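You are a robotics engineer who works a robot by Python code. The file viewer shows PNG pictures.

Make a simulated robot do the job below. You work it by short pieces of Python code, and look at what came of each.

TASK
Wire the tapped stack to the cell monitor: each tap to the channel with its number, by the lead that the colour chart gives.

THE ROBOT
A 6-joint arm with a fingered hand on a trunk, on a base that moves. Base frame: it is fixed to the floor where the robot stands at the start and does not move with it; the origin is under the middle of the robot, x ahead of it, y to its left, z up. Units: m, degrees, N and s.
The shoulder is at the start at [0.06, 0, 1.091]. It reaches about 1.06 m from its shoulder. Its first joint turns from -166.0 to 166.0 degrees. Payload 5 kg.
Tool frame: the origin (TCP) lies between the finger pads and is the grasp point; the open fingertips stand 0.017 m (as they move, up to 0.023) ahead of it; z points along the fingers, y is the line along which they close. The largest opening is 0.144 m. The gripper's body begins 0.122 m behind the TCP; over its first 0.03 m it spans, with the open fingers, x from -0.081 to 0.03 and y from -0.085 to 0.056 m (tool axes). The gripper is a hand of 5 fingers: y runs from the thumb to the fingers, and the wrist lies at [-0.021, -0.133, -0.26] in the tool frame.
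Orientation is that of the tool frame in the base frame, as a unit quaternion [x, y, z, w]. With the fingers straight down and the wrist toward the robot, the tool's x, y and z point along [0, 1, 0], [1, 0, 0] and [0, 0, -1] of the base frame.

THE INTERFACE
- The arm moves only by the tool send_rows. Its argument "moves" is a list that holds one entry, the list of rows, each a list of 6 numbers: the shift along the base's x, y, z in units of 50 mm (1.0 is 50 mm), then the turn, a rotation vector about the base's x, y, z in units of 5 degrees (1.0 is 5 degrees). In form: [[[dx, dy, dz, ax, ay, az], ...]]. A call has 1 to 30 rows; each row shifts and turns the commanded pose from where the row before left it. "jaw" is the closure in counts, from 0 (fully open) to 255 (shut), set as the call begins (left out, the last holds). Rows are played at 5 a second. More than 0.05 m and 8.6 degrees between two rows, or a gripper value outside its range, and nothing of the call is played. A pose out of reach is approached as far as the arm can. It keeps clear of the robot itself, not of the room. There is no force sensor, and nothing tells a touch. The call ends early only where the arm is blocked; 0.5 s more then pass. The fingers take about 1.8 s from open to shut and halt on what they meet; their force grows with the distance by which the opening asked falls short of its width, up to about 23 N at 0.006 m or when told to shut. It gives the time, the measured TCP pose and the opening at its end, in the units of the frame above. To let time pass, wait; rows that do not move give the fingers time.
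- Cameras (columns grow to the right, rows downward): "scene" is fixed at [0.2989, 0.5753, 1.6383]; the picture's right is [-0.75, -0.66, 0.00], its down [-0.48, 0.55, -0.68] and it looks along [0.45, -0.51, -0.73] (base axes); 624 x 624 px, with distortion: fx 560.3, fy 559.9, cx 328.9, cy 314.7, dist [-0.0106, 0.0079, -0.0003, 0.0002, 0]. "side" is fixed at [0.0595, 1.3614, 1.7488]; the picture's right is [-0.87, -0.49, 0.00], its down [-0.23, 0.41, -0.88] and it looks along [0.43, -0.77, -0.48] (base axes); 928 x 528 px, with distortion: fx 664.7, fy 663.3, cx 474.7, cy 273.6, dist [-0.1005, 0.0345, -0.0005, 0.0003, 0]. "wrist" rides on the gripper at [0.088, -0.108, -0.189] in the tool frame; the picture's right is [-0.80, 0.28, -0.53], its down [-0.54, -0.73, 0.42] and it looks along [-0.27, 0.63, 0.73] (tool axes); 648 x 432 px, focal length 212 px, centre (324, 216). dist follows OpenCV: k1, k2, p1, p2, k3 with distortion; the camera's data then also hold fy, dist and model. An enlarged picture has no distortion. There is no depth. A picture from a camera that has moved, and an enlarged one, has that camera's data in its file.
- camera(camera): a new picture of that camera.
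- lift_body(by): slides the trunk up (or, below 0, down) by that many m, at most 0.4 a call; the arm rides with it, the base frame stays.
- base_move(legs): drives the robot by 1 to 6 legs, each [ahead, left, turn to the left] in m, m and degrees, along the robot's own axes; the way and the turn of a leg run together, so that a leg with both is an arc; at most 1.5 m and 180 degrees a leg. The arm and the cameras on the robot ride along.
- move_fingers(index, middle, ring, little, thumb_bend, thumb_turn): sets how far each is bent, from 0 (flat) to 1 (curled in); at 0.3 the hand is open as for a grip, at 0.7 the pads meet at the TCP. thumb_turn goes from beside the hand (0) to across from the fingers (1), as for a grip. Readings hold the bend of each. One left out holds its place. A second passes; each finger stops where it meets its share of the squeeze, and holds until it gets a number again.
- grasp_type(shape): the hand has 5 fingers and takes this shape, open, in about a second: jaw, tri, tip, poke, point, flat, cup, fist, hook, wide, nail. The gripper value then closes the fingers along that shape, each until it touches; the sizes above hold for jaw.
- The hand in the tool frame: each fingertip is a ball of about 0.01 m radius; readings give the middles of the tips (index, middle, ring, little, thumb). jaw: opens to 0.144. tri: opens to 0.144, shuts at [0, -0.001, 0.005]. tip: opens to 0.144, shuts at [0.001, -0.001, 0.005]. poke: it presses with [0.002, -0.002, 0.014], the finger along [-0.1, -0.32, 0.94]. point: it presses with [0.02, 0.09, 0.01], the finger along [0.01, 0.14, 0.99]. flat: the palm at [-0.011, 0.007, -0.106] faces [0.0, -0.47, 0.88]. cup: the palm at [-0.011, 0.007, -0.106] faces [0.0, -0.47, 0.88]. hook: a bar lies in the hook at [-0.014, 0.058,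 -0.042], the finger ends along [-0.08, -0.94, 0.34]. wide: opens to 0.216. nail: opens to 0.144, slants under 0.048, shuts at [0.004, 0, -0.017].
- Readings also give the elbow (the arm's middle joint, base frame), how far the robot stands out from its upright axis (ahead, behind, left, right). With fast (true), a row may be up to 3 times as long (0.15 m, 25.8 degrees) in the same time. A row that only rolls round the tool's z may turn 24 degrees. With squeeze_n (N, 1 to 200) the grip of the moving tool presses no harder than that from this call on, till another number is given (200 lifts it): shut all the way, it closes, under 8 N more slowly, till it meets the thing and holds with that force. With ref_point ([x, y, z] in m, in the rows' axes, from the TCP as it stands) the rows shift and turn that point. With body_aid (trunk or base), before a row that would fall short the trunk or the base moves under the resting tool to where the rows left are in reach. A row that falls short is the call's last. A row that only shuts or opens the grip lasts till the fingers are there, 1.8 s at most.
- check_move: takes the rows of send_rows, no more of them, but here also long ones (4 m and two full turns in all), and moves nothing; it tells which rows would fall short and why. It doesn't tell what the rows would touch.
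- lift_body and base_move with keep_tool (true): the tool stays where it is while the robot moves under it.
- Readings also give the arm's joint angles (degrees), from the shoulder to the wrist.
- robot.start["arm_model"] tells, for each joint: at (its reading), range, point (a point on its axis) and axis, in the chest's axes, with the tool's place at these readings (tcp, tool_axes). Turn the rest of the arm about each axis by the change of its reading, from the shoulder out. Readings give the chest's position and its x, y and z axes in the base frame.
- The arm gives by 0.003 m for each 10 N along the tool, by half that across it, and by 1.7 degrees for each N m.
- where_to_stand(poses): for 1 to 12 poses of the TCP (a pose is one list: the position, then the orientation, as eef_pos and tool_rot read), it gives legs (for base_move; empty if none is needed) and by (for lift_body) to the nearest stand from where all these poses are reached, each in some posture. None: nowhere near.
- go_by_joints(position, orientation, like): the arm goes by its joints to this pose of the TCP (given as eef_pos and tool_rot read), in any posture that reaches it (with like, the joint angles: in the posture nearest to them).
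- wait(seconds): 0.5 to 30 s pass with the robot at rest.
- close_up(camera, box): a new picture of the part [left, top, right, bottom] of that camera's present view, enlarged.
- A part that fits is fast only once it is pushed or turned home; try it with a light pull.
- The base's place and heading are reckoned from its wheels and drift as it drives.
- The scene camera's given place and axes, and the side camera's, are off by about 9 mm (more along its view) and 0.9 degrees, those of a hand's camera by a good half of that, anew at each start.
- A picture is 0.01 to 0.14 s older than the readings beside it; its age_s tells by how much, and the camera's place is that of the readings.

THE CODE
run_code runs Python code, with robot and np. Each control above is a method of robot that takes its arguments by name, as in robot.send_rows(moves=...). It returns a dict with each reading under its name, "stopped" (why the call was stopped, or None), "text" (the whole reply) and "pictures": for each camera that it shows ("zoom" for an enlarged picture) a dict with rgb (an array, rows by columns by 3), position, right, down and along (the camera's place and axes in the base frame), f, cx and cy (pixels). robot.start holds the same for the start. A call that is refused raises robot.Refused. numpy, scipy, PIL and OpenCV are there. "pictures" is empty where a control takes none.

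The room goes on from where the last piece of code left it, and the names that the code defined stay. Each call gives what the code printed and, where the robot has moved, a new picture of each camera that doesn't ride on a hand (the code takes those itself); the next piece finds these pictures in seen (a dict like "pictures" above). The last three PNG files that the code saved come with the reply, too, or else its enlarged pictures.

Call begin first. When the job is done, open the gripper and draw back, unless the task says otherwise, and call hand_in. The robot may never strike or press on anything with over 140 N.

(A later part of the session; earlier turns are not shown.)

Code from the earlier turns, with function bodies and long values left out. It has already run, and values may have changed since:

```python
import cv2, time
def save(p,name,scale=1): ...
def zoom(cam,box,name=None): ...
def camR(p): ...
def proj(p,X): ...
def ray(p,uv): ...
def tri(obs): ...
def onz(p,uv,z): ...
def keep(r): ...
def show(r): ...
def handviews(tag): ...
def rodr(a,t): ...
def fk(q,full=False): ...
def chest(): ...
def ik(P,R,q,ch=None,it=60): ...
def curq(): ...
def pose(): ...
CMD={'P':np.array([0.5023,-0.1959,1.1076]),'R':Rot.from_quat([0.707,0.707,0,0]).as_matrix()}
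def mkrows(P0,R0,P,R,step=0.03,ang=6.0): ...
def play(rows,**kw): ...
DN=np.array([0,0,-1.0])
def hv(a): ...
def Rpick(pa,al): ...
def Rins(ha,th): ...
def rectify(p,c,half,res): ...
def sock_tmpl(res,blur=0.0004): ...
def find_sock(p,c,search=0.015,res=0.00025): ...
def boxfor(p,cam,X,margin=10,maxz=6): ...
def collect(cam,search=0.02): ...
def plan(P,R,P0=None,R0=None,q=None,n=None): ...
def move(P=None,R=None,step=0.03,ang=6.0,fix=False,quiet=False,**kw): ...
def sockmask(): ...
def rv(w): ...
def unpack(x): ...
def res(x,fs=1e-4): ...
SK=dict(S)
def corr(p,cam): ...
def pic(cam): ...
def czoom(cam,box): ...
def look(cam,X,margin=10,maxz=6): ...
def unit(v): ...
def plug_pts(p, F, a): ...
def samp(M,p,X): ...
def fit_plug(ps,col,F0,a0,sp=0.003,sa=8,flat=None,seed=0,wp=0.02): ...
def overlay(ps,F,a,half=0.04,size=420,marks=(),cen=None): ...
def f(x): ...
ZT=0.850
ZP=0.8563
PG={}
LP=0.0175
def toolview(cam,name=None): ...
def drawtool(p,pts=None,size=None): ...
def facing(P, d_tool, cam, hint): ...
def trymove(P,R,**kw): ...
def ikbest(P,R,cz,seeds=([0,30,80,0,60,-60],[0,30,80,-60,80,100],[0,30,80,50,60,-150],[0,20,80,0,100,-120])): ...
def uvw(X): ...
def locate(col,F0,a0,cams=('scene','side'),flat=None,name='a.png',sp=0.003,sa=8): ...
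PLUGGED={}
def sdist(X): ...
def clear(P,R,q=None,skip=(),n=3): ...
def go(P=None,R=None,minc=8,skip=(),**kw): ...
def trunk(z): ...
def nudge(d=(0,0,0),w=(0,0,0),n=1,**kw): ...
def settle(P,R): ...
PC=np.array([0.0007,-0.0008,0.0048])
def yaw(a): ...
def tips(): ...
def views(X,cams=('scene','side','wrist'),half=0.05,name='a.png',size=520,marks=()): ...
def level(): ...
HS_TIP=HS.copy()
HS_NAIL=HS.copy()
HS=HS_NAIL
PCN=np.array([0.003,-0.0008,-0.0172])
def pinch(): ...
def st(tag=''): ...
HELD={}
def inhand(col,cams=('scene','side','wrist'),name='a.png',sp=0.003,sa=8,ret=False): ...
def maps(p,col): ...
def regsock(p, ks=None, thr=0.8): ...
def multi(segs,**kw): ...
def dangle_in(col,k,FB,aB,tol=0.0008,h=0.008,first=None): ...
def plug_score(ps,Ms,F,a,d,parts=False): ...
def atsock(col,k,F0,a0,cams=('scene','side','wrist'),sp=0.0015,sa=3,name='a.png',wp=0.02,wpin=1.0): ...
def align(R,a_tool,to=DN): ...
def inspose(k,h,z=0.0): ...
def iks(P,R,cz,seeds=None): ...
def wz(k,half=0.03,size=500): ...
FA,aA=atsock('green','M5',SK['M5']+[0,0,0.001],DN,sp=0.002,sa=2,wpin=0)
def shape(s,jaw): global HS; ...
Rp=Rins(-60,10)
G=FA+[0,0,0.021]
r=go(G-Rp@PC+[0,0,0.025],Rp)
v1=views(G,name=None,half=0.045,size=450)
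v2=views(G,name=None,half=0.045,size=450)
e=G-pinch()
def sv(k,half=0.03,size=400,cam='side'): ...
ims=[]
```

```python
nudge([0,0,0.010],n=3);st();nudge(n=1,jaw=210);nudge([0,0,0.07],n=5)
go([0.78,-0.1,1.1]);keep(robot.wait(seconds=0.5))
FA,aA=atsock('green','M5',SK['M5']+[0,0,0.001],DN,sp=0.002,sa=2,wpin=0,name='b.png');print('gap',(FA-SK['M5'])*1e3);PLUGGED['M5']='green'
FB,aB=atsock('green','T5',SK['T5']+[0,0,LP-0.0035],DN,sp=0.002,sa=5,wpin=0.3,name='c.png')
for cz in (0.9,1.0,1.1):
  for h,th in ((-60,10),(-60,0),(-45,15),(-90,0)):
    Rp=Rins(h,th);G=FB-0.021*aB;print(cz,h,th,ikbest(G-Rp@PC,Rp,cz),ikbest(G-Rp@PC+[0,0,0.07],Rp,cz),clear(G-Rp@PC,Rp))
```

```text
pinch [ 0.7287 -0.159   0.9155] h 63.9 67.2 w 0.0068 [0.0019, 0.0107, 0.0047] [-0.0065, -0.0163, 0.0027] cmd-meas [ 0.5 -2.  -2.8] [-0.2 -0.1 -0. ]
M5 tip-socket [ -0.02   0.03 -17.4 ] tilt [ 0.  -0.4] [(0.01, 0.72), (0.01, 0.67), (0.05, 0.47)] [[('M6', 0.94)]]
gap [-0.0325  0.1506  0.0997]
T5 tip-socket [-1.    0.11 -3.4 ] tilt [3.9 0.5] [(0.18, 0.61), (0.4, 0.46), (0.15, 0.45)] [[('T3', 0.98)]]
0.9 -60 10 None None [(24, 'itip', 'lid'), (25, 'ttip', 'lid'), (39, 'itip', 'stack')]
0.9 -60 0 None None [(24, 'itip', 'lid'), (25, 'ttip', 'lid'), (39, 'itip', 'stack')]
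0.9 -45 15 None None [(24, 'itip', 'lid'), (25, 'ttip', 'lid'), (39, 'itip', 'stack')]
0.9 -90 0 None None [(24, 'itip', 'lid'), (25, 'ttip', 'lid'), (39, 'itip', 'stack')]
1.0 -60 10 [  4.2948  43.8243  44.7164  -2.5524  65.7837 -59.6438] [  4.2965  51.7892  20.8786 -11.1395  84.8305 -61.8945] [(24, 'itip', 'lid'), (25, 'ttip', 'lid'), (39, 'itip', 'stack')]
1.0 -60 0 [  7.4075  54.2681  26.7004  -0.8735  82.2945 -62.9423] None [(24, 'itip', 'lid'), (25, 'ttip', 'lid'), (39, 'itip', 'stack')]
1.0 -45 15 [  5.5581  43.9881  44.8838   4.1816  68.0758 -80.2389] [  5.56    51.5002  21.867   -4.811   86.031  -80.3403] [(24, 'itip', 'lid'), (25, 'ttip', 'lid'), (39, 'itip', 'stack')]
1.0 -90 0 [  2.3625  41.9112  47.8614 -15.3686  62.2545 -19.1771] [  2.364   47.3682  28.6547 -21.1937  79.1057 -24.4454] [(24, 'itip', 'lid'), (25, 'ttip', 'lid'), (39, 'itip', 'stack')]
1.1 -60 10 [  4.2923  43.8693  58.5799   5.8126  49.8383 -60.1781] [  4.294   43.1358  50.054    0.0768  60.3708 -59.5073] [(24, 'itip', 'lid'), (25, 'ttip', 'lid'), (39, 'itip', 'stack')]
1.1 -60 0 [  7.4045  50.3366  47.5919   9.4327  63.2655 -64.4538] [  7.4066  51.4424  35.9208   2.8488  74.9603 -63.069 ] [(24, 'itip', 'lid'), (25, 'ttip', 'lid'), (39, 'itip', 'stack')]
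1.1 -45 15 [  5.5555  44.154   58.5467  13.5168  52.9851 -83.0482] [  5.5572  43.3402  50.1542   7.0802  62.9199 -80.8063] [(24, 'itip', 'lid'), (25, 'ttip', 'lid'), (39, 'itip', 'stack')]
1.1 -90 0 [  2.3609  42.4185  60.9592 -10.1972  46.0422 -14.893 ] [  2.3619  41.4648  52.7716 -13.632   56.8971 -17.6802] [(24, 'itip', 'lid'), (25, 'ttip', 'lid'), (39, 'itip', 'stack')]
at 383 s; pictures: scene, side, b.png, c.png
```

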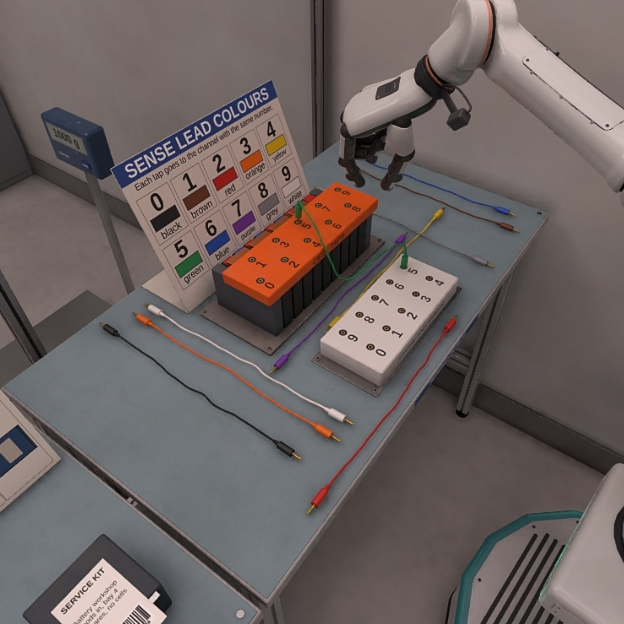

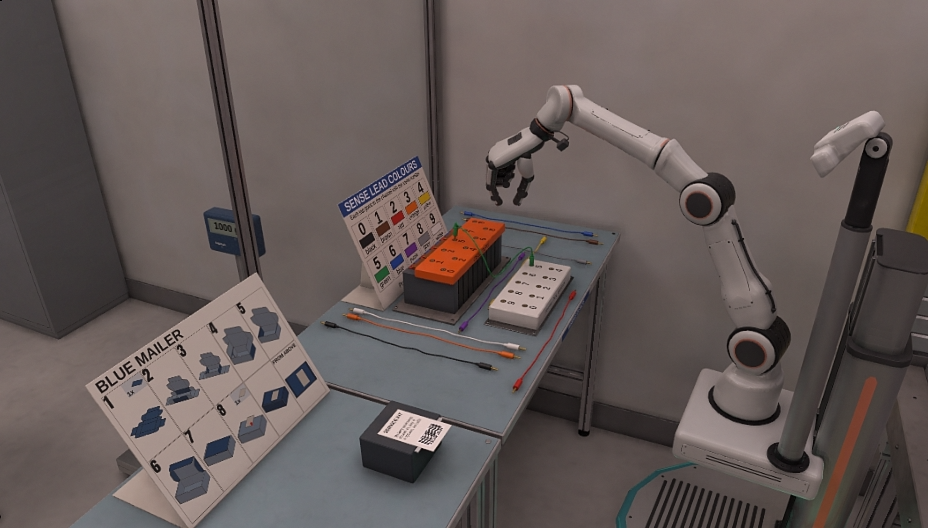

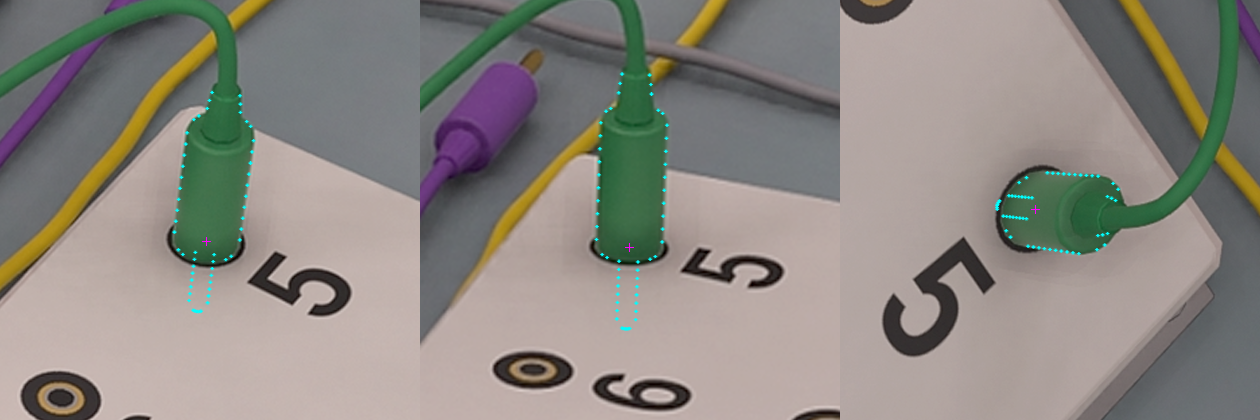

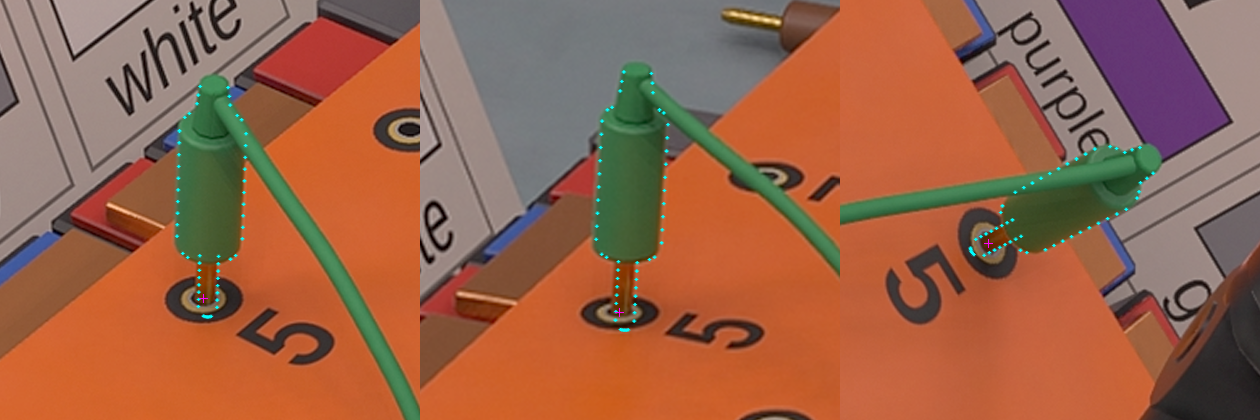

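```python
PCT=np.array([0.0007,-0.0015,0.0048])
def meanpose(n=3):
    # small up-and-down moves give fresh readings; returns mean (measured - commanded)
    d=[]
    for i in range(n):
        nudge([0,0,0.002*(1 if i%2 else -1)]);d.append(pose()[0]-CMD['P'])
    return np.median(d,0)
def grip_above(k,gap,h,th,cz=None,lean=np.zeros(3),sq=14,gh=0.021):
    Rp=Rins(h,th);G=SK[k]+[0,0,gap+gh]+lean;P=G-Rp@PCT
    go(P+[0,0,0.075],Rp,jaw=208,skip=(k,));go(P+[0,0,0.02],Rp,skip=(k,),minc=3)
    d=meanpose(4);go(P-d,Rp,step=0.006,skip=(k,),minc=-1);st('open')
    v=views(G,name=None,half=0.04,size=400)
    nudge(n=2,jaw=255,squeeze_n=sq);st('closed');return v
trunk(1.12)
v=grip_above('T5',0.014,-30,15,lean=np.array([-0.0012,0,0]))
save(np.vstack([v,views(pinch(),name=None,half=0.04,size=400)]),'b.png')
ims=[sv('T5')]
for i in range(4):
    nudge([0,0,-0.004],n=3);st();ims.append(sv('T5'))
save(np.hstack(ims),'a.png')
```

```text
open pinch [ 0.9077 -0.0495  1.0148] h 164.5 165.2 w 0.0276 [0.0004, 0.0221, 0.0047] [0.0003, -0.0241, 0.0037] cmd-meas [ 1.4  1.6 -0.5] [-0.2  0.1  0.4]
closed pinch [ 0.9071 -0.0486  1.0142] h 163.5 164.9 w 0.0093 [0.0028, 0.0133, 0.0056] [0.0004, -0.0152, 0.0046] cmd-meas [ 1.2  1.2 -1. ] [-0.4  0.1  0.4]
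 pinch [ 0.9081 -0.0485  1.0113] h 160.5 162.0 w 0.0098 [0.0028, 0.0133, 0.0056] [0.0004, -0.0152, 0.0046] cmd-meas [ 0.2  1.1 -2.1] [-0.2  0.2  0.3]
 pinch [ 0.9106 -0.048   1.007 ] h 156.8 157.3 w 0.0099 [0.0017, 0.0128, 0.0049] [0.0004, -0.0152, 0.0046] cmd-meas [-2.   0.2 -1.4] [-0.1  0.   0.3]
 pinch [ 0.9105 -0.0479  1.0067] h 156.4 156.9 w 0.0099 [0.0019, 0.0142, 0.0048] [0.0004, -0.0152, 0.0046] cmd-meas [-1.6  0.7 -5. ] [-0.2  0.2  0.3]
 pinch [ 0.9111 -0.0478  1.0056] h 155.1 156.1 w 0.01 [0.0019, 0.0142, 0.0048] [-0.0014, -0.0137, 0.0044] cmd-meas [-1.1  0.9 -7.6] [-0.2  0.5  0.4]
at 398 s; pictures: scene, side, b.png, a.png
```

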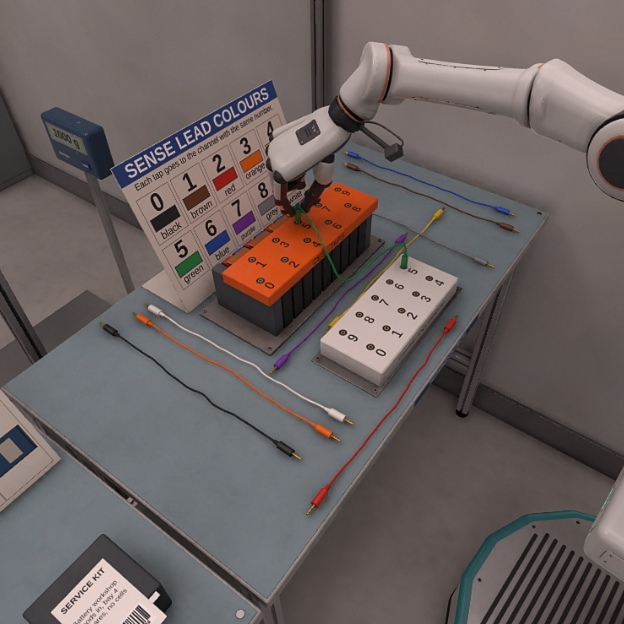

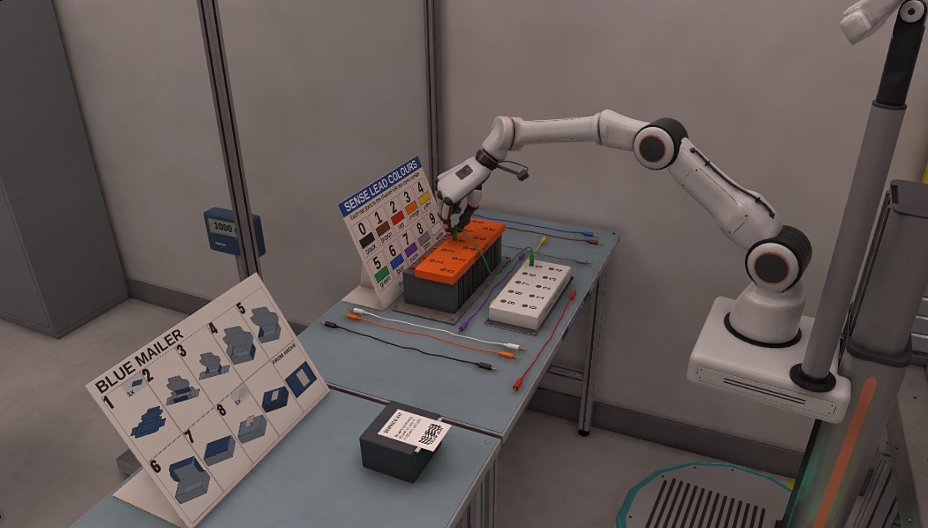

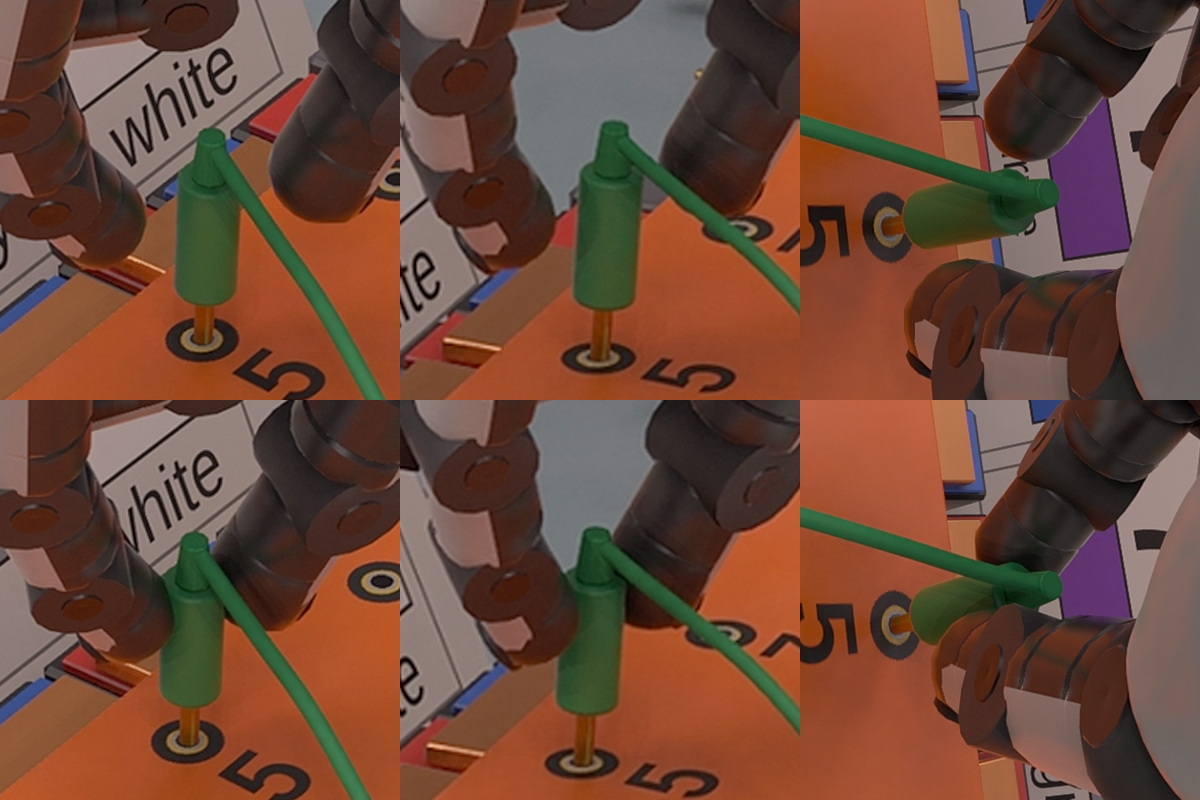

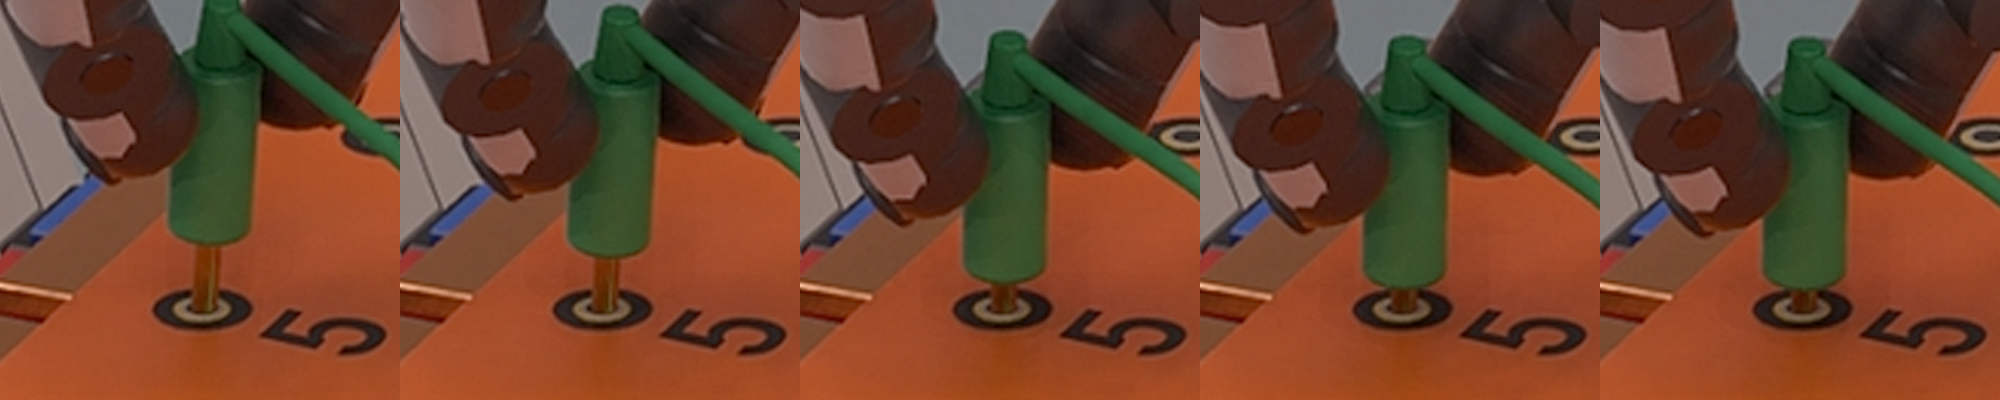

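```python
nudge(n=1,jaw=255,squeeze_n=20);st()
ims=[]
for i in range(5):
    nudge([0,0,-0.002],n=2);st();ims.append(sv('T5'))
save(np.hstack(ims),'a.png')
```

```text
pinch [ 0.9111 -0.0488  1.0057] h 154.7 156.7 w 0.0101 [0.0007, 0.0134, 0.0052] [-0.0013, -0.0143, 0.0034] cmd-meas [-1.1  1.  -7.3] [-0.3  0.6  0.4]
 pinch [ 0.9113 -0.049   1.0044] h 153.5 155.3 w 0.0105 [0.0016, 0.0126, 0.0046] [-0.0013, -0.0143, 0.0034] cmd-meas [-1.9  1.1 -7.8] [-0.1  0.4  0.2]
 pinch [ 0.9104 -0.0472  1.0032] h 152.6 153.9 w 0.0106 [0.0016, 0.0126, 0.0046] [-0.0002, -0.0145, 0.0034] cmd-meas [-1.5 -0.5 -8.8] [-0.3  0.6  0.2]
 pinch [ 0.9108 -0.0487  0.9993] h 148.5 150.0 w 0.0108 [0.0016, 0.0126, 0.0046] [-0.0002, -0.0145, 0.0034] cmd-meas [-1.9  1.  -6.8] [-0.1  0.5  0.4]
 pinch [ 0.9108 -0.0489  0.9992] h 148.4 149.9 w 0.0108 [0.0016, 0.0126, 0.0046] [-0.0002, -0.0145, 0.0034] cmd-meas [-1.9  1.2 -8.7] [-0.2  0.7  0.3]
 pinch [ 0.9117 -0.0495  0.9999] h 148.9 150.9 w 0.0109 [0.0016, 0.0126, 0.0046] [-0.0018, -0.0143, 0.0032] cmd-meas [ -2.1   1.5 -11.1] [-0.2  0.8  0.5]
at 402 s; pictures: scene, side, a.png
```

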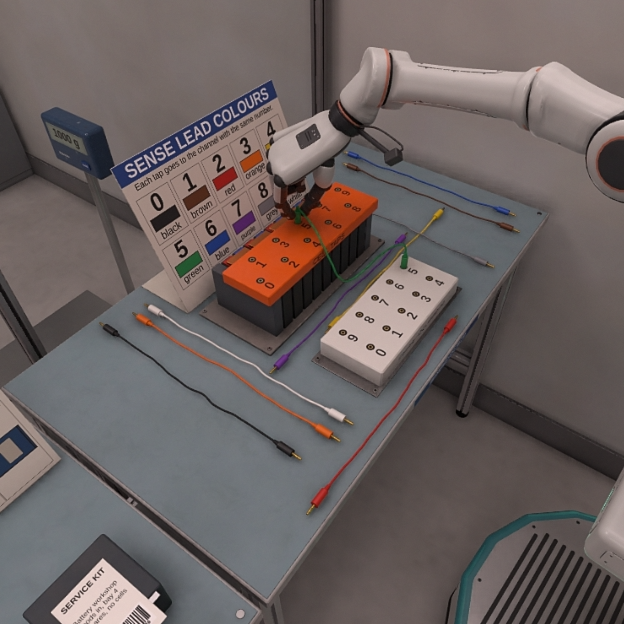

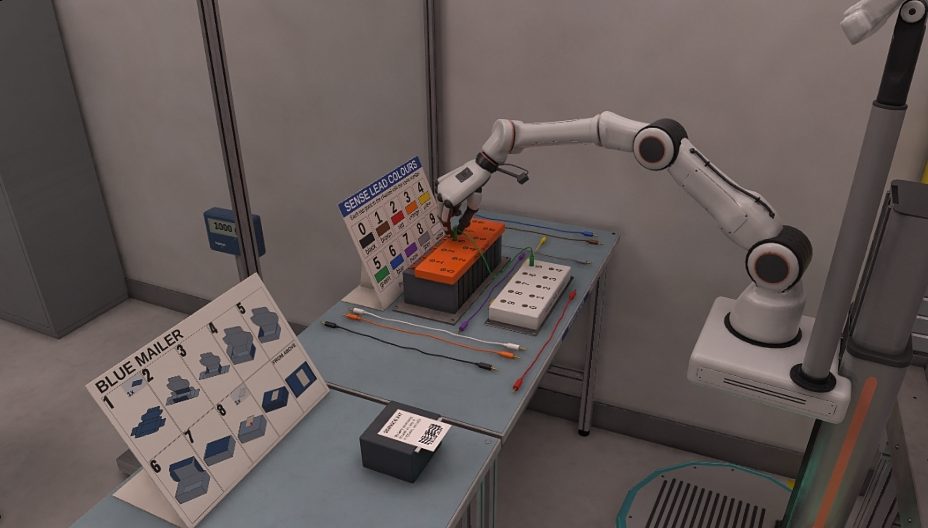

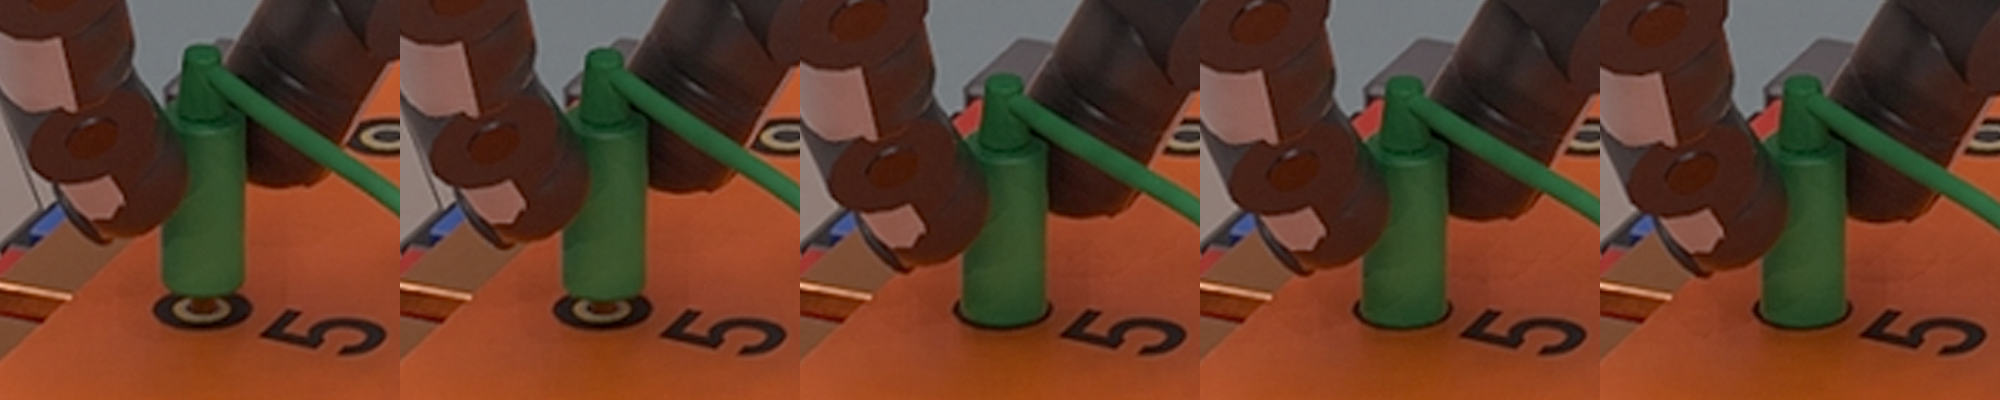

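```python
def letgo(back=0.0105):
    nudge([0,0,back],n=3);nudge(n=1,jaw=255,squeeze_n=3);nudge([0,0,0.002],n=2);nudge(n=1,jaw=210,squeeze_n=200);nudge([0,0,0.065],n=4)
def check_home(col,k,cams=('scene','side','wrist'),name='a.png'):
    F,a=atsock(col,k,SK[k]+[0,0,0.001],DN,sp=0.002,sa=1.5,wpin=0,cams=cams,name=name);print(k,'GAP %.1f mm'%((F-SK[k])[2]*1e3));return (F-SK[k])[2]
letgo();go([0.80,-0.15,1.14],Rins(-70,10));keep(robot.wait(seconds=0.5))
check_home('green','T5',name='b.png');PLUGGED['T5']='green'
Fb,ab=locate('blue',*PG['blue',0])
R=Rpick(yaw(ab)+180,0);G=Fb-0.016*ab;G[2]=ZT+0.012;HS=HS_NAIL
print(clear(G-R@PCN,R,n=12))
for cz in (0.8,0.9,1.0,1.1): print(cz,ikbest(G-R@PCN,R,cz),ikbest([0.70,-0.385,0.85],Rpick(-90,0),cz),ikbest([0.70,-0.385,0.85],Rpick(90,30),cz))
```

```text
T5 tip-socket [ -1.11  -0.7  -17.67] tilt [-0.4 -1.1] [(0.04, 0.48), (0.04, 0.42), (0.24, 0.36)] [[('T3', 0.98), ('T7', 0.96)]]
T5 GAP -0.2 mm
blue F [ 0.675  -0.5135  0.8565] yaw -172.1 elev -1.3 [(0.98, 0.75), (0.88, 0.75)]
[(-1, 'itip', 'table'), (0, 'tIP', 'table'), (1, 'ttip', 'table'), (11, 'iDIP', 'table'), (24, 'mPIP', 'table'), (28, 'mDIP', 'table'), (30, 'rPIP', 'table'), (32, 'iPIP', 'table'), (35, 'tMCP', 'table'), (38, 'rDIP', 'table'), (42, 'iPIP', 'wall'), (51, 'lDIP', 'table')]
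0.8 [ 31.8836  34.1939  56.4222 -52.8069  79.1759  34.6586] None [ 46.5987  40.8008  51.4945  16.5255  97.1205 -70.2551]
0.9 [ 31.8783  34.9228  69.2203 -52.0315  65.1015  47.6625] None [ 46.5918  42.1615  63.215   23.5379  85.5564 -75.4162]
1.0 [ 31.873   39.5311  76.1622 -54.3136  54.0147  60.0567] None [ 46.5852  47.4136  68.7358  29.987   76.828  -81.0714]
1.1 [ 31.868   47.082   78.4994 -59.2865  45.5192  72.5853] None [ 46.5784  55.5323  69.4321  35.9075  70.3402 -86.8351]
at 409 s; pictures: scene, side, b.png, a.png
```

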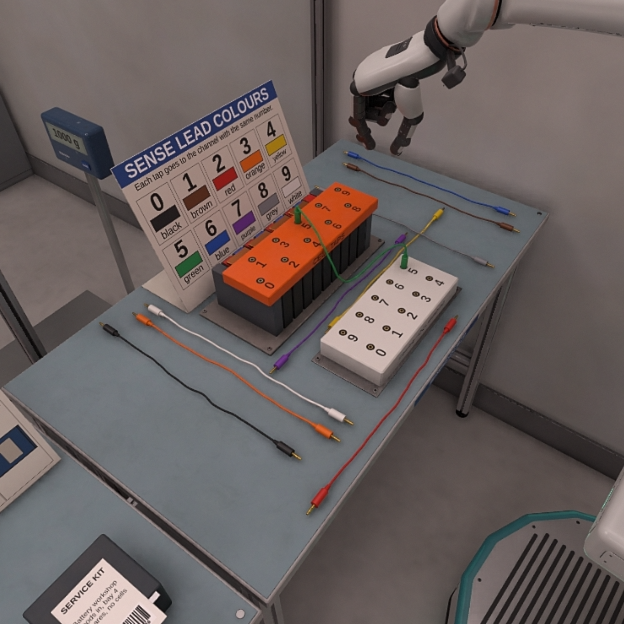

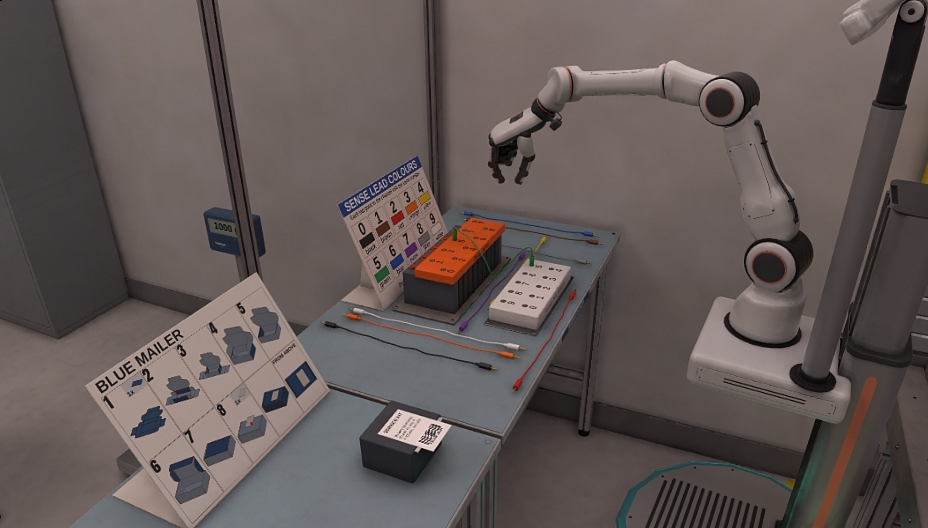

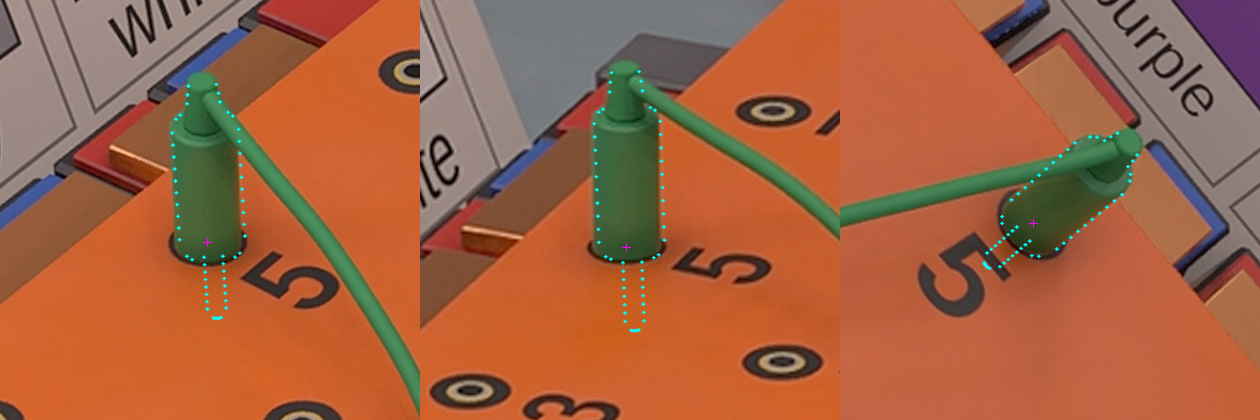

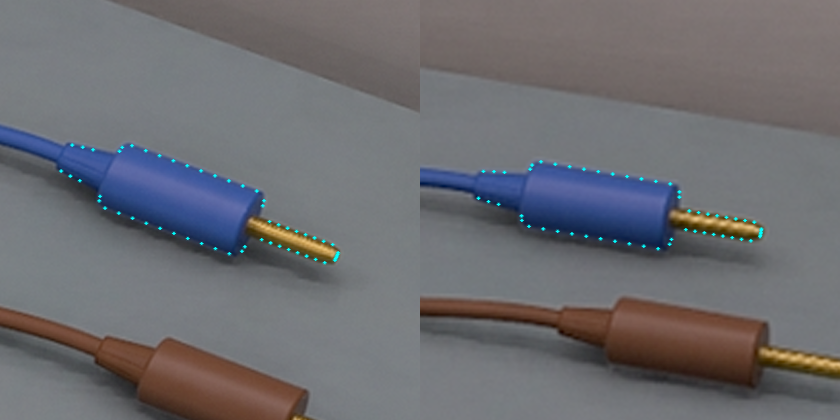

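```python
SEEDS=([20,30,80,-60,80,100],[20,30,80,-80,130,130],[20,30,80,20,90,-80],[20,40,60,0,120,-120],[0,30,80,0,60,0],[0,10,110,50,40,-40])
def feas(P,R,czs=(0.9,1.0,1.1,1.17)):
    for cz in czs:
        q=ikbest(P,R,cz,SEEDS)
        if q is not None and q[4]<150 and abs(q[5])<168 and q[2]>15: return cz,q.round().astype(int).tolist()
for X in ([0.70,-0.385],[0.66,-0.38],[0.64,-0.40]):
    for p in (90,100,110,120,130):
        G=np.r_[X,0.862];R1=Rpick(p-180,0);R2=Rpick(p,30);print(X,p,feas(G-R1@PCN,R1),feas(G-R2@PCN,R2),clear(G-R2@PCN,R2,skip=('table',),n=1))
```

```text
[0.7, -0.385] 90 None (0.9, [46, 42, 65, 24, 84, -75]) [(56, 'wrist', 'wall')]
[0.7, -0.385] 100 None (0.9, [46, 49, 53, 17, 98, -84]) [(33, 'wrist', 'wall')]
[0.7, -0.385] 110 (1.1, [21, 77, 23, -77, 138, 85]) (0.9, [45, 59, 35, 8, 114, -92]) [(14, 'wrist', 'wall')]
[0.7, -0.385] 120 (1.0, [20, 63, 35, -78, 134, 79]) (1.0, [44, 77, 16, 1, 124, -104]) [(1, 'wrist', 'wall')]
[0.7, -0.385] 130 (0.9, [19, 55, 35, -85, 138, 64]) None [(-7, 'wrist', 'wall')]
[0.66, -0.38] 90 (1.1, [24, 73, 31, -70, 142, 100]) (0.9, [48, 36, 74, 25, 83, -79]) [(65, 'wrist', 'wall')]
[0.66, -0.38] 100 (1.0, [23, 62, 37, -79, 147, 86]) (0.9, [48, 42, 64, 18, 95, -87]) [(42, 'wrist', 'wall')]
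[0.66, -0.38] 110 (1.0, [22, 57, 47, -73, 132, 90]) (0.9, [47, 49, 52, 11, 109, -96]) [(23, 'wrist', 'wall')]
[0.66, -0.38] 120 (0.9, [21, 49, 46, -82, 139, 73]) (0.9, [46, 58, 36, 0, 125, -106]) [(10, 'wrist', 'wall')]
[0.66, -0.38] 130 (0.9, [20, 44, 55, -76, 125, 76]) (1.0, [44, 72, 25, -6, 131, -119]) [(2, 'wrist', 'wall')]
[0.64, -0.4] 90 (1.1, [26, 69, 38, -66, 135, 104]) (0.9, [51, 36, 74, 24, 86, -82]) [(47, 'wrist', 'wall')]
[0.64, -0.4] 100 (1.0, [25, 59, 43, -75, 140, 90]) (0.9, [50, 42, 63, 17, 98, -90]) [(24, 'wrist', 'wall')]
[0.64, -0.4] 110 (0.9, [24, 52, 41, -88, 149, 70]) (0.9, [49, 49, 52, 9, 111, -99]) [(5, 'wrist', 'wall')]
[0.64, -0.4] 120 (0.9, [23, 46, 51, -79, 134, 76]) (0.9, [48, 58, 36, -2, 127, -110]) [(-8, 'wrist', 'wall')]
[0.64, -0.4] 130 (0.9, [22, 41, 59, -74, 121, 78]) (1.0, [46, 72, 25, -8, 133, -122]) [(-16, 'wrist', 'wall')]
at 409 s; pictures: none, as the robot has not moved
```

```python
def pick(col,F,a,al,rev=False,grip=0.019,press=0.002,sq=5,skip=(),minc=4,jaw=215,lift=0.024):
    R=Rpick(yaw(a)+(180 if rev else 0),al);G=F-grip*a;G[2]=ZT+0.012;P=G-R@(PCN+[0,-0.001,0])
    c=clear(P,R,skip=('table',)+tuple(skip),n=2);print('clear',c)
    if c[0][0]<minc: raise RuntimeError('tight')
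    go(P+[0,0,0.05],R,jaw=jaw,squeeze_n=200,minc=minc,skip=skip);go(P+[0,0,0.018],R,minc=minc,skip=skip)
    d=meanpose(4);go(P-d+[0,0,0.004],R,step=0.006,minc=-5);nudge([0,0,-0.004-press],n=3);st('down')
    v1=views(G,name=None,half=0.045,size=400)
    nudge(n=1,jaw=255,squeeze_n=sq);st('shut');nudge([0,0,lift],n=3);nudge(n=2,jaw=255,squeeze_n=7);st('up')
    HELD.update(F=R.T@(F+[0,0,0.0015]-P)+[0,-0.002,0],a=R.T@a,col=col);keep(robot.wait(seconds=0.5))
    inhand(col,name=None);save(np.vstack([v1,cv2.resize(HELD['im'],(1200,400))]),'a.png')
shape('nail',215)
go([0.70,-0.35,1.05],Rpick(60,0));trunk(0.95);go([0.70,-0.48,0.96],Rpick(8,0))
pick('blue',Fb,ab,0,rev=True)
```

```text
clear [(41, 'iPIP', 'wall'), (55, 'iMCP', 'wall')]
down pinch [ 0.6918 -0.512   0.8609] h 9.5 12.4 w 0.0227 [0.0042, 0.0211, -0.0159] [0.0026, -0.0231, -0.0187] cmd-meas [ 2.1  0.3 -2. ] [-0.3  0.3  0. ]
shut pinch [ 0.6936 -0.5082  0.8609] h 10.7 11.2 w 0.0078 [0.0051, 0.0116, -0.0172] [0.0028, -0.0171, -0.0176] cmd-meas [ 0.6 -1.7 -2. ] [-0.3  0.3  0. ]
up pinch [ 0.6923 -0.5081  0.8821] h 31.5 32.7 w 0.0046 [0.0046, 0.0104, -0.0159] [0.0022, -0.0171, -0.0171] cmd-meas [ 1.3 -1.3 -0. ] [-0.1  0.3  0.1]
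inhand F [-15.1   0.6 -11.6] theta -90.6 side 2.9 grip at -18.5 off [-0.1 -2.9 -6. ] w 0.0046 [(0.84, 0.25), (0.79, 0.28), (0.47, 0.59)]
at 431 s; pictures: scene, side, a.png
```

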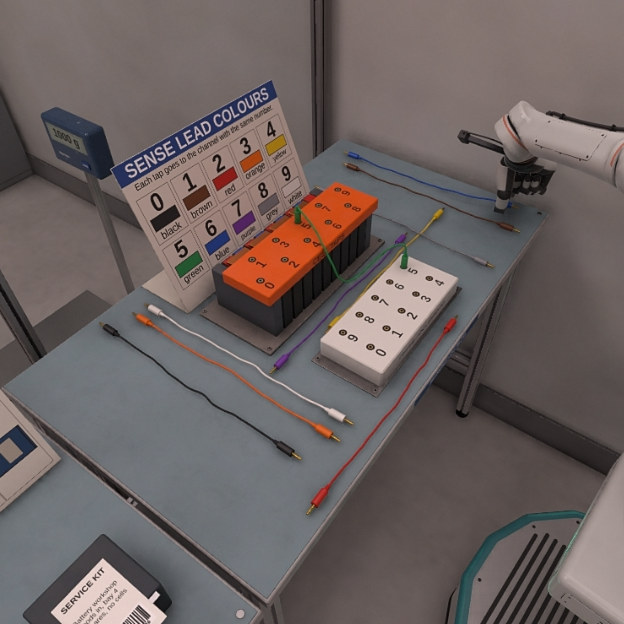

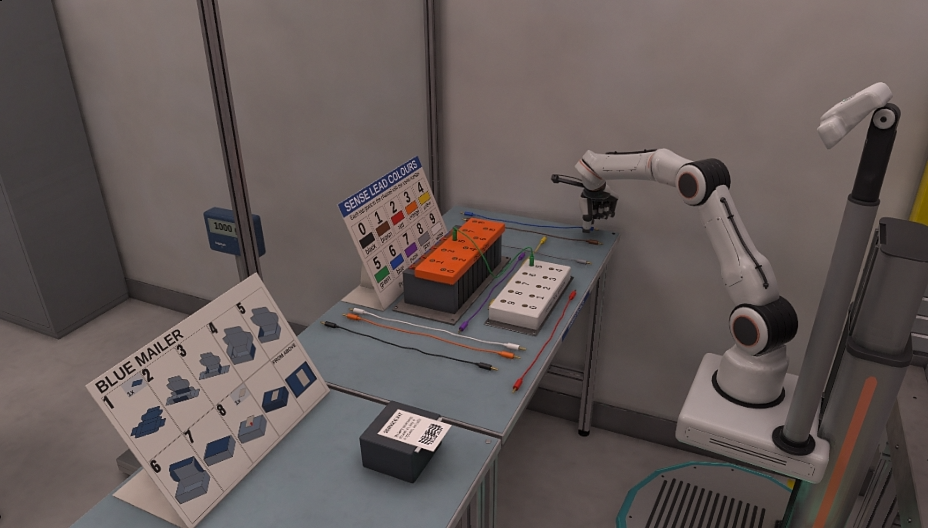

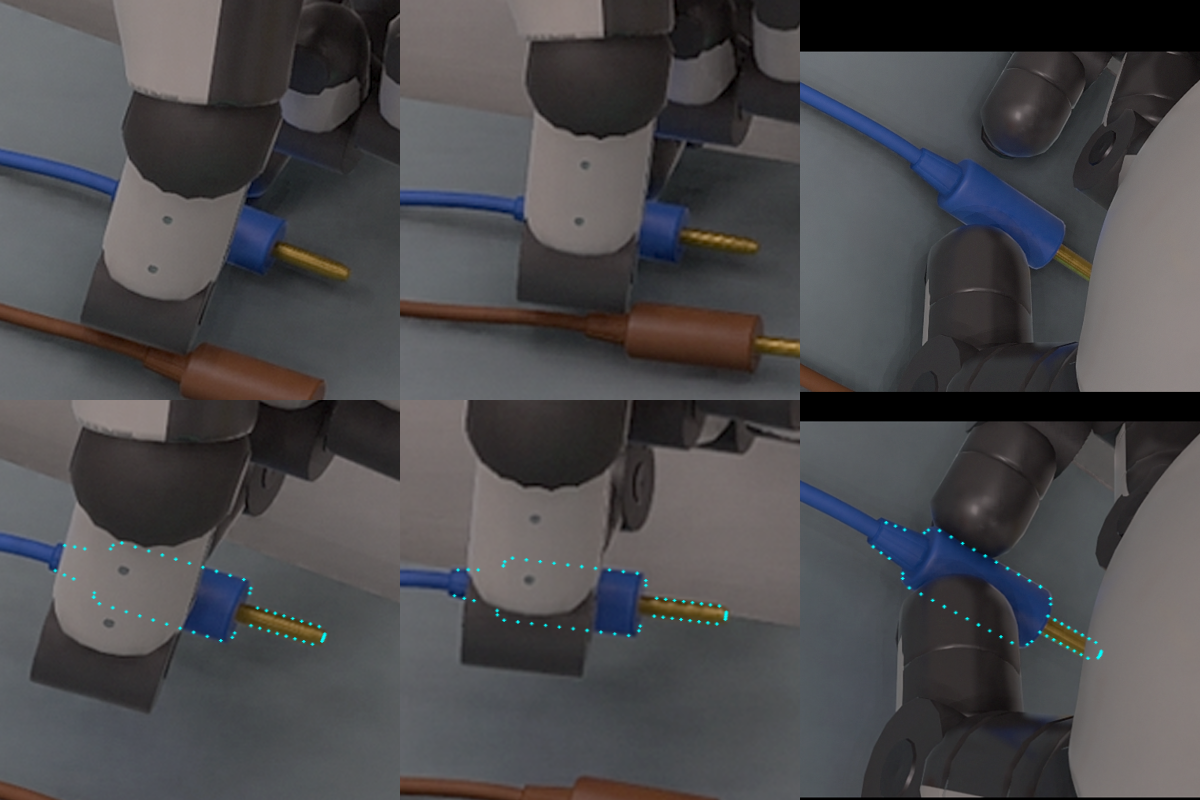

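```python
def route(wps,step=0.015,ang=5,minc=8,skip=(),dry=False,**kw):
    P0,R0=CMD['P'],CMD['R'];q=curq();rows=[]
    for P,R in wps:
        P=np.array(P,float);R=R0 if R is None else R
        o=plan(P,R,P0,R0,q);q=o[-1][2]
        if not all(x[3] for x in o) or max(x[4] for x in o)>30 or min(x[2][1] for x in o)<-24.5: print('PLAN BAD',P,[(x[2].round().astype(int).tolist(),x[3]) for x in o]);raise RuntimeError('plan')
        c=min(clear(x[0],x[1],x[2],skip)[0] for x in o)
        if c[0]<minc: print('CLEARANCE',P,c);raise RuntimeError('clear')
        if dry: print(P,q.round(),c)
        rows+=mkrows(P0,R0,P,R,step,ang);P0,R0=P,R
    if dry: return
    r=play(rows,**kw);CMD['P'],CMD['R']=P0,R0
    if r['stopped'] or np.linalg.norm(pose()[0]-P0)>0.008: print('SHORT',r['text']);CMD['P'],CMD['R']=pose();raise RuntimeError('short')
    return r
route([([0.73,-0.49,1.02],Rpick(20,0))]);trunk(1.17)
r=route([([0.70,-0.44,1.2],Rpick(35,0)),([0.60,-0.36,1.35],Rpick(60,0)),([0.57,-0.1,1.37],Rpick(90,0)),([0.56,0.2,1.37],Rpick(110,0)),([0.62,0.38,1.32],Rpick(110,0))]);print(r['joint angles'],r['gripper_width'])
keep(robot.wait(seconds=3))
```

```text
[-41.3, 16.0, 0.0, 68.3, -34.3, 72.3, 4.2] 0.0039
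at 459 s; pictures: scene, side
```

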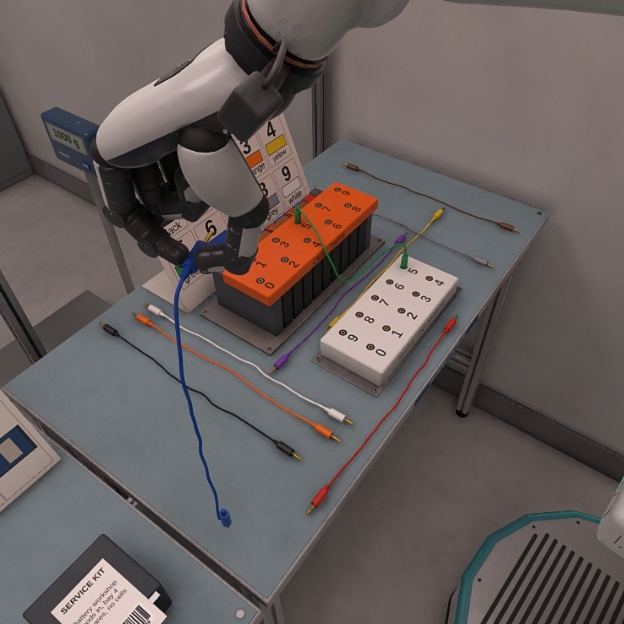

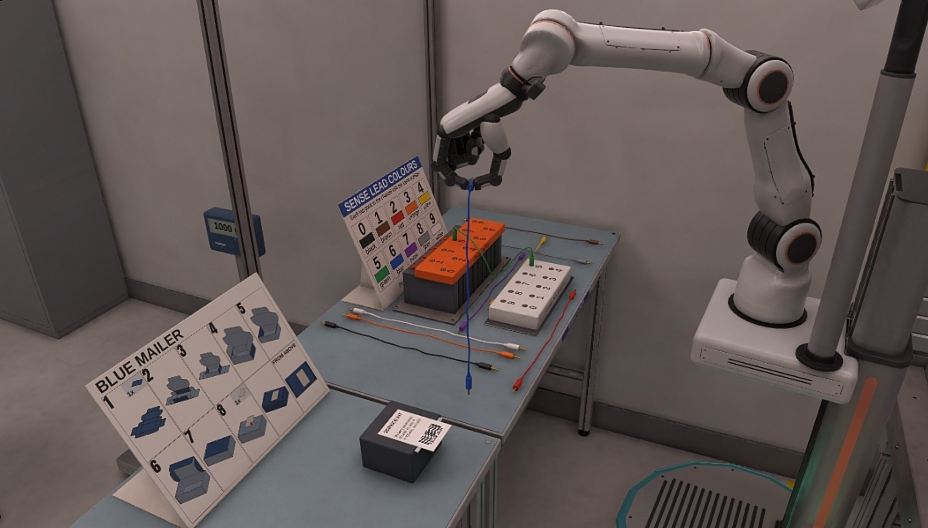

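```python
W=[([0.67,0.40,1.26],Rpick(110,0)),([0.75,0.40,1.16],Rpick(110,0)),([0.83,0.385,1.03],Rpick(100,0)),([0.78,0.365,0.95],Rpick(70,0)),([0.64,0.37,0.89],Rpick(25,0))]
route(W,dry=True)
R=Rpick(20,0);print(feas(np.array([0.62,0.37,0.862])-R@PCN,R,(1.17,1.1,1.0)),feas(np.array([0.62,0.37,0.862])-Rpick(200,30)@PCN,Rpick(200,30),(1.17,1.1,1.0)))
```

```text
[0.67 0.4  1.26] [-40.  24.  65. -32.  65.   7.] (359, 'itip', 'box')
[0.75 0.4  1.16] [-35.  37.  61. -27.  55.   6.] (281, 'itip', 'box')
[0.83  0.385 1.03 ] [-32.  54.  50. -33.  50.  20.] (185, 'itip', 'table')
[0.78  0.365 0.95 ] [-38.  55.  60. -57.  61.  64.] (104, 'itip', 'table')
[0.64 0.37 0.89] [-48.  60.  59. -63.  96.  97.] (45, 'itip', 'table')
(1.17, [-49, 63, 60, -61, 95, 103]) None
at 459 s; pictures: none, as the robot has not moved
```

```python
for p in (160,170,180,190):
    R=Rpick(p-180,0);G=np.array([0.62,0.37,0.862]);print(p,feas(G-R@PCN,R,(1.17,1.1,1.0)),feas(G-Rpick(p,30)@PCN,Rpick(p,30),(1.17,1.1,1.0)))
```

```text
160 None (1.17, [-21, 61, 72, 40, 67, -94])
170 (1.17, [-46, 80, 28, -67, 130, 101]) (1.17, [-22, 66, 61, 30, 78, -98])
180 (1.17, [-47, 73, 41, -63, 116, 103]) (1.17, [-23, 73, 48, 20, 90, -103])
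190 (1.17, [-48, 68, 51, -61, 105, 104]) (1.17, [-24, 82, 30, 9, 106, -109])
at 459 s; pictures: none, as the robot has not moved
```

```python
def setdown(X,p,rev,al=0,jaw=212):
    R=Rpick(p-(180 if rev else 0),al);G=np.r_[X,ZT+0.013];P=G-R@PCN
    route([(P+[0,0,0.02],R)],minc=5);d=pose()[0]-CMD['P'];go(P-np.clip(d,-0.002,0.002),R,step=0.006,minc=-5);st('set')
    nudge(n=2,jaw=jaw);nudge([0,0,0.03],n=3)
W=[([0.67,0.40,1.26],Rpick(110,0)),([0.75,0.40,1.16],Rpick(110,0)),([0.83,0.385,1.03],Rpick(100,0)),([0.78,0.365,0.95],Rpick(70,0)),([0.66,0.37,0.89],Rpick(25,0))]
route(W,step=0.012);setdown([0.62,0.37],178,True)
route([([0.62,0.36,0.96],Rpick(60,0)),([0.62,0.33,1.0],Rpick(150,10))]);keep(robot.wait(seconds=0.5))
Fb,ab=locate('blue',np.array([0.601,0.37,ZP]),hv(178),sp=0.005,sa=12,cams=('scene','side','wrist'))
```

```text
set pinch [0.6212 0.3729 0.8616] h 11.2 11.9 w 0.0042 [0.0046, 0.0104, -0.0159] [0.0022, -0.0167, -0.0166] cmd-meas [-0.7  0.1  0.9] [-0.1  0.3 -0.6]
blue F [0.6026 0.3701 0.8572] yaw -178.9 elev -0.3 [(1.09, 0.97), (0.99, 0.78), (0.97, 0.84)]
at 487 s; pictures: scene, side, a.png
```

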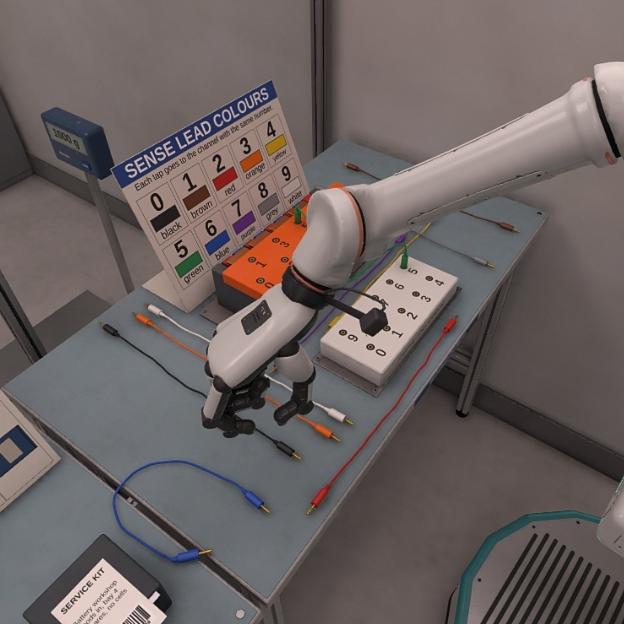

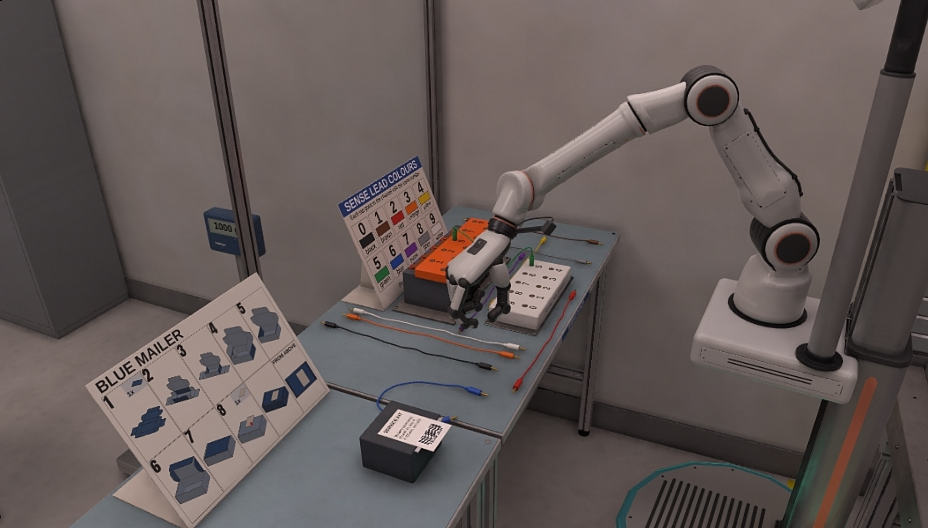

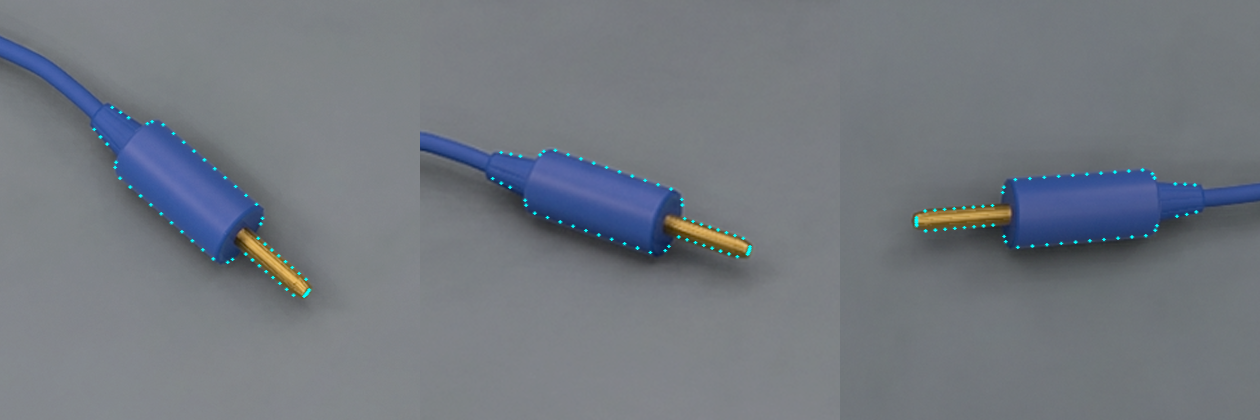

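```python
route([([0.62,0.36,0.96],Rpick(175,25))]);pick('blue',Fb,ab,31,grip=0.020)
```

```text
clear [(82, 'wrist', 'lid'), (103, 'wrist', 'stack')]
down pinch [0.6219 0.3723 0.8618] h 11.1 12.6 w 0.0224 [0.0031, 0.0221, -0.0155] [0.0028, -0.0236, -0.0177] cmd-meas [ 1.5 -0.3  0.1] [-0.3 -0.1 -0.4]
shut pinch [0.6213 0.3705 0.8628] h 11.9 13.7 w 0.0116 [0.0049, 0.0142, -0.0158] [0.0041, -0.0184, -0.0185] cmd-meas [1.1 0.1 0.4] [-0.3 -0.1 -0.3]
up pinch [0.6212 0.3698 0.8848] h 34.1 35.5 w 0.0063 [0.0052, 0.0129, -0.015] [0.0029, -0.0167, -0.0181] cmd-meas [1.2 1.1 1.7] [-0.1 -0.1 -0.3]
inhand F [16.3 -4.  -2.4] theta 57.6 side -3.4 grip at -18.0 off [ 3.   1.1 -4.6] w 0.0063 [(1.0, 0.67), (0.91, 0.56), (1.12, 0.61)]
at 498 s; pictures: scene, side, a.png
```

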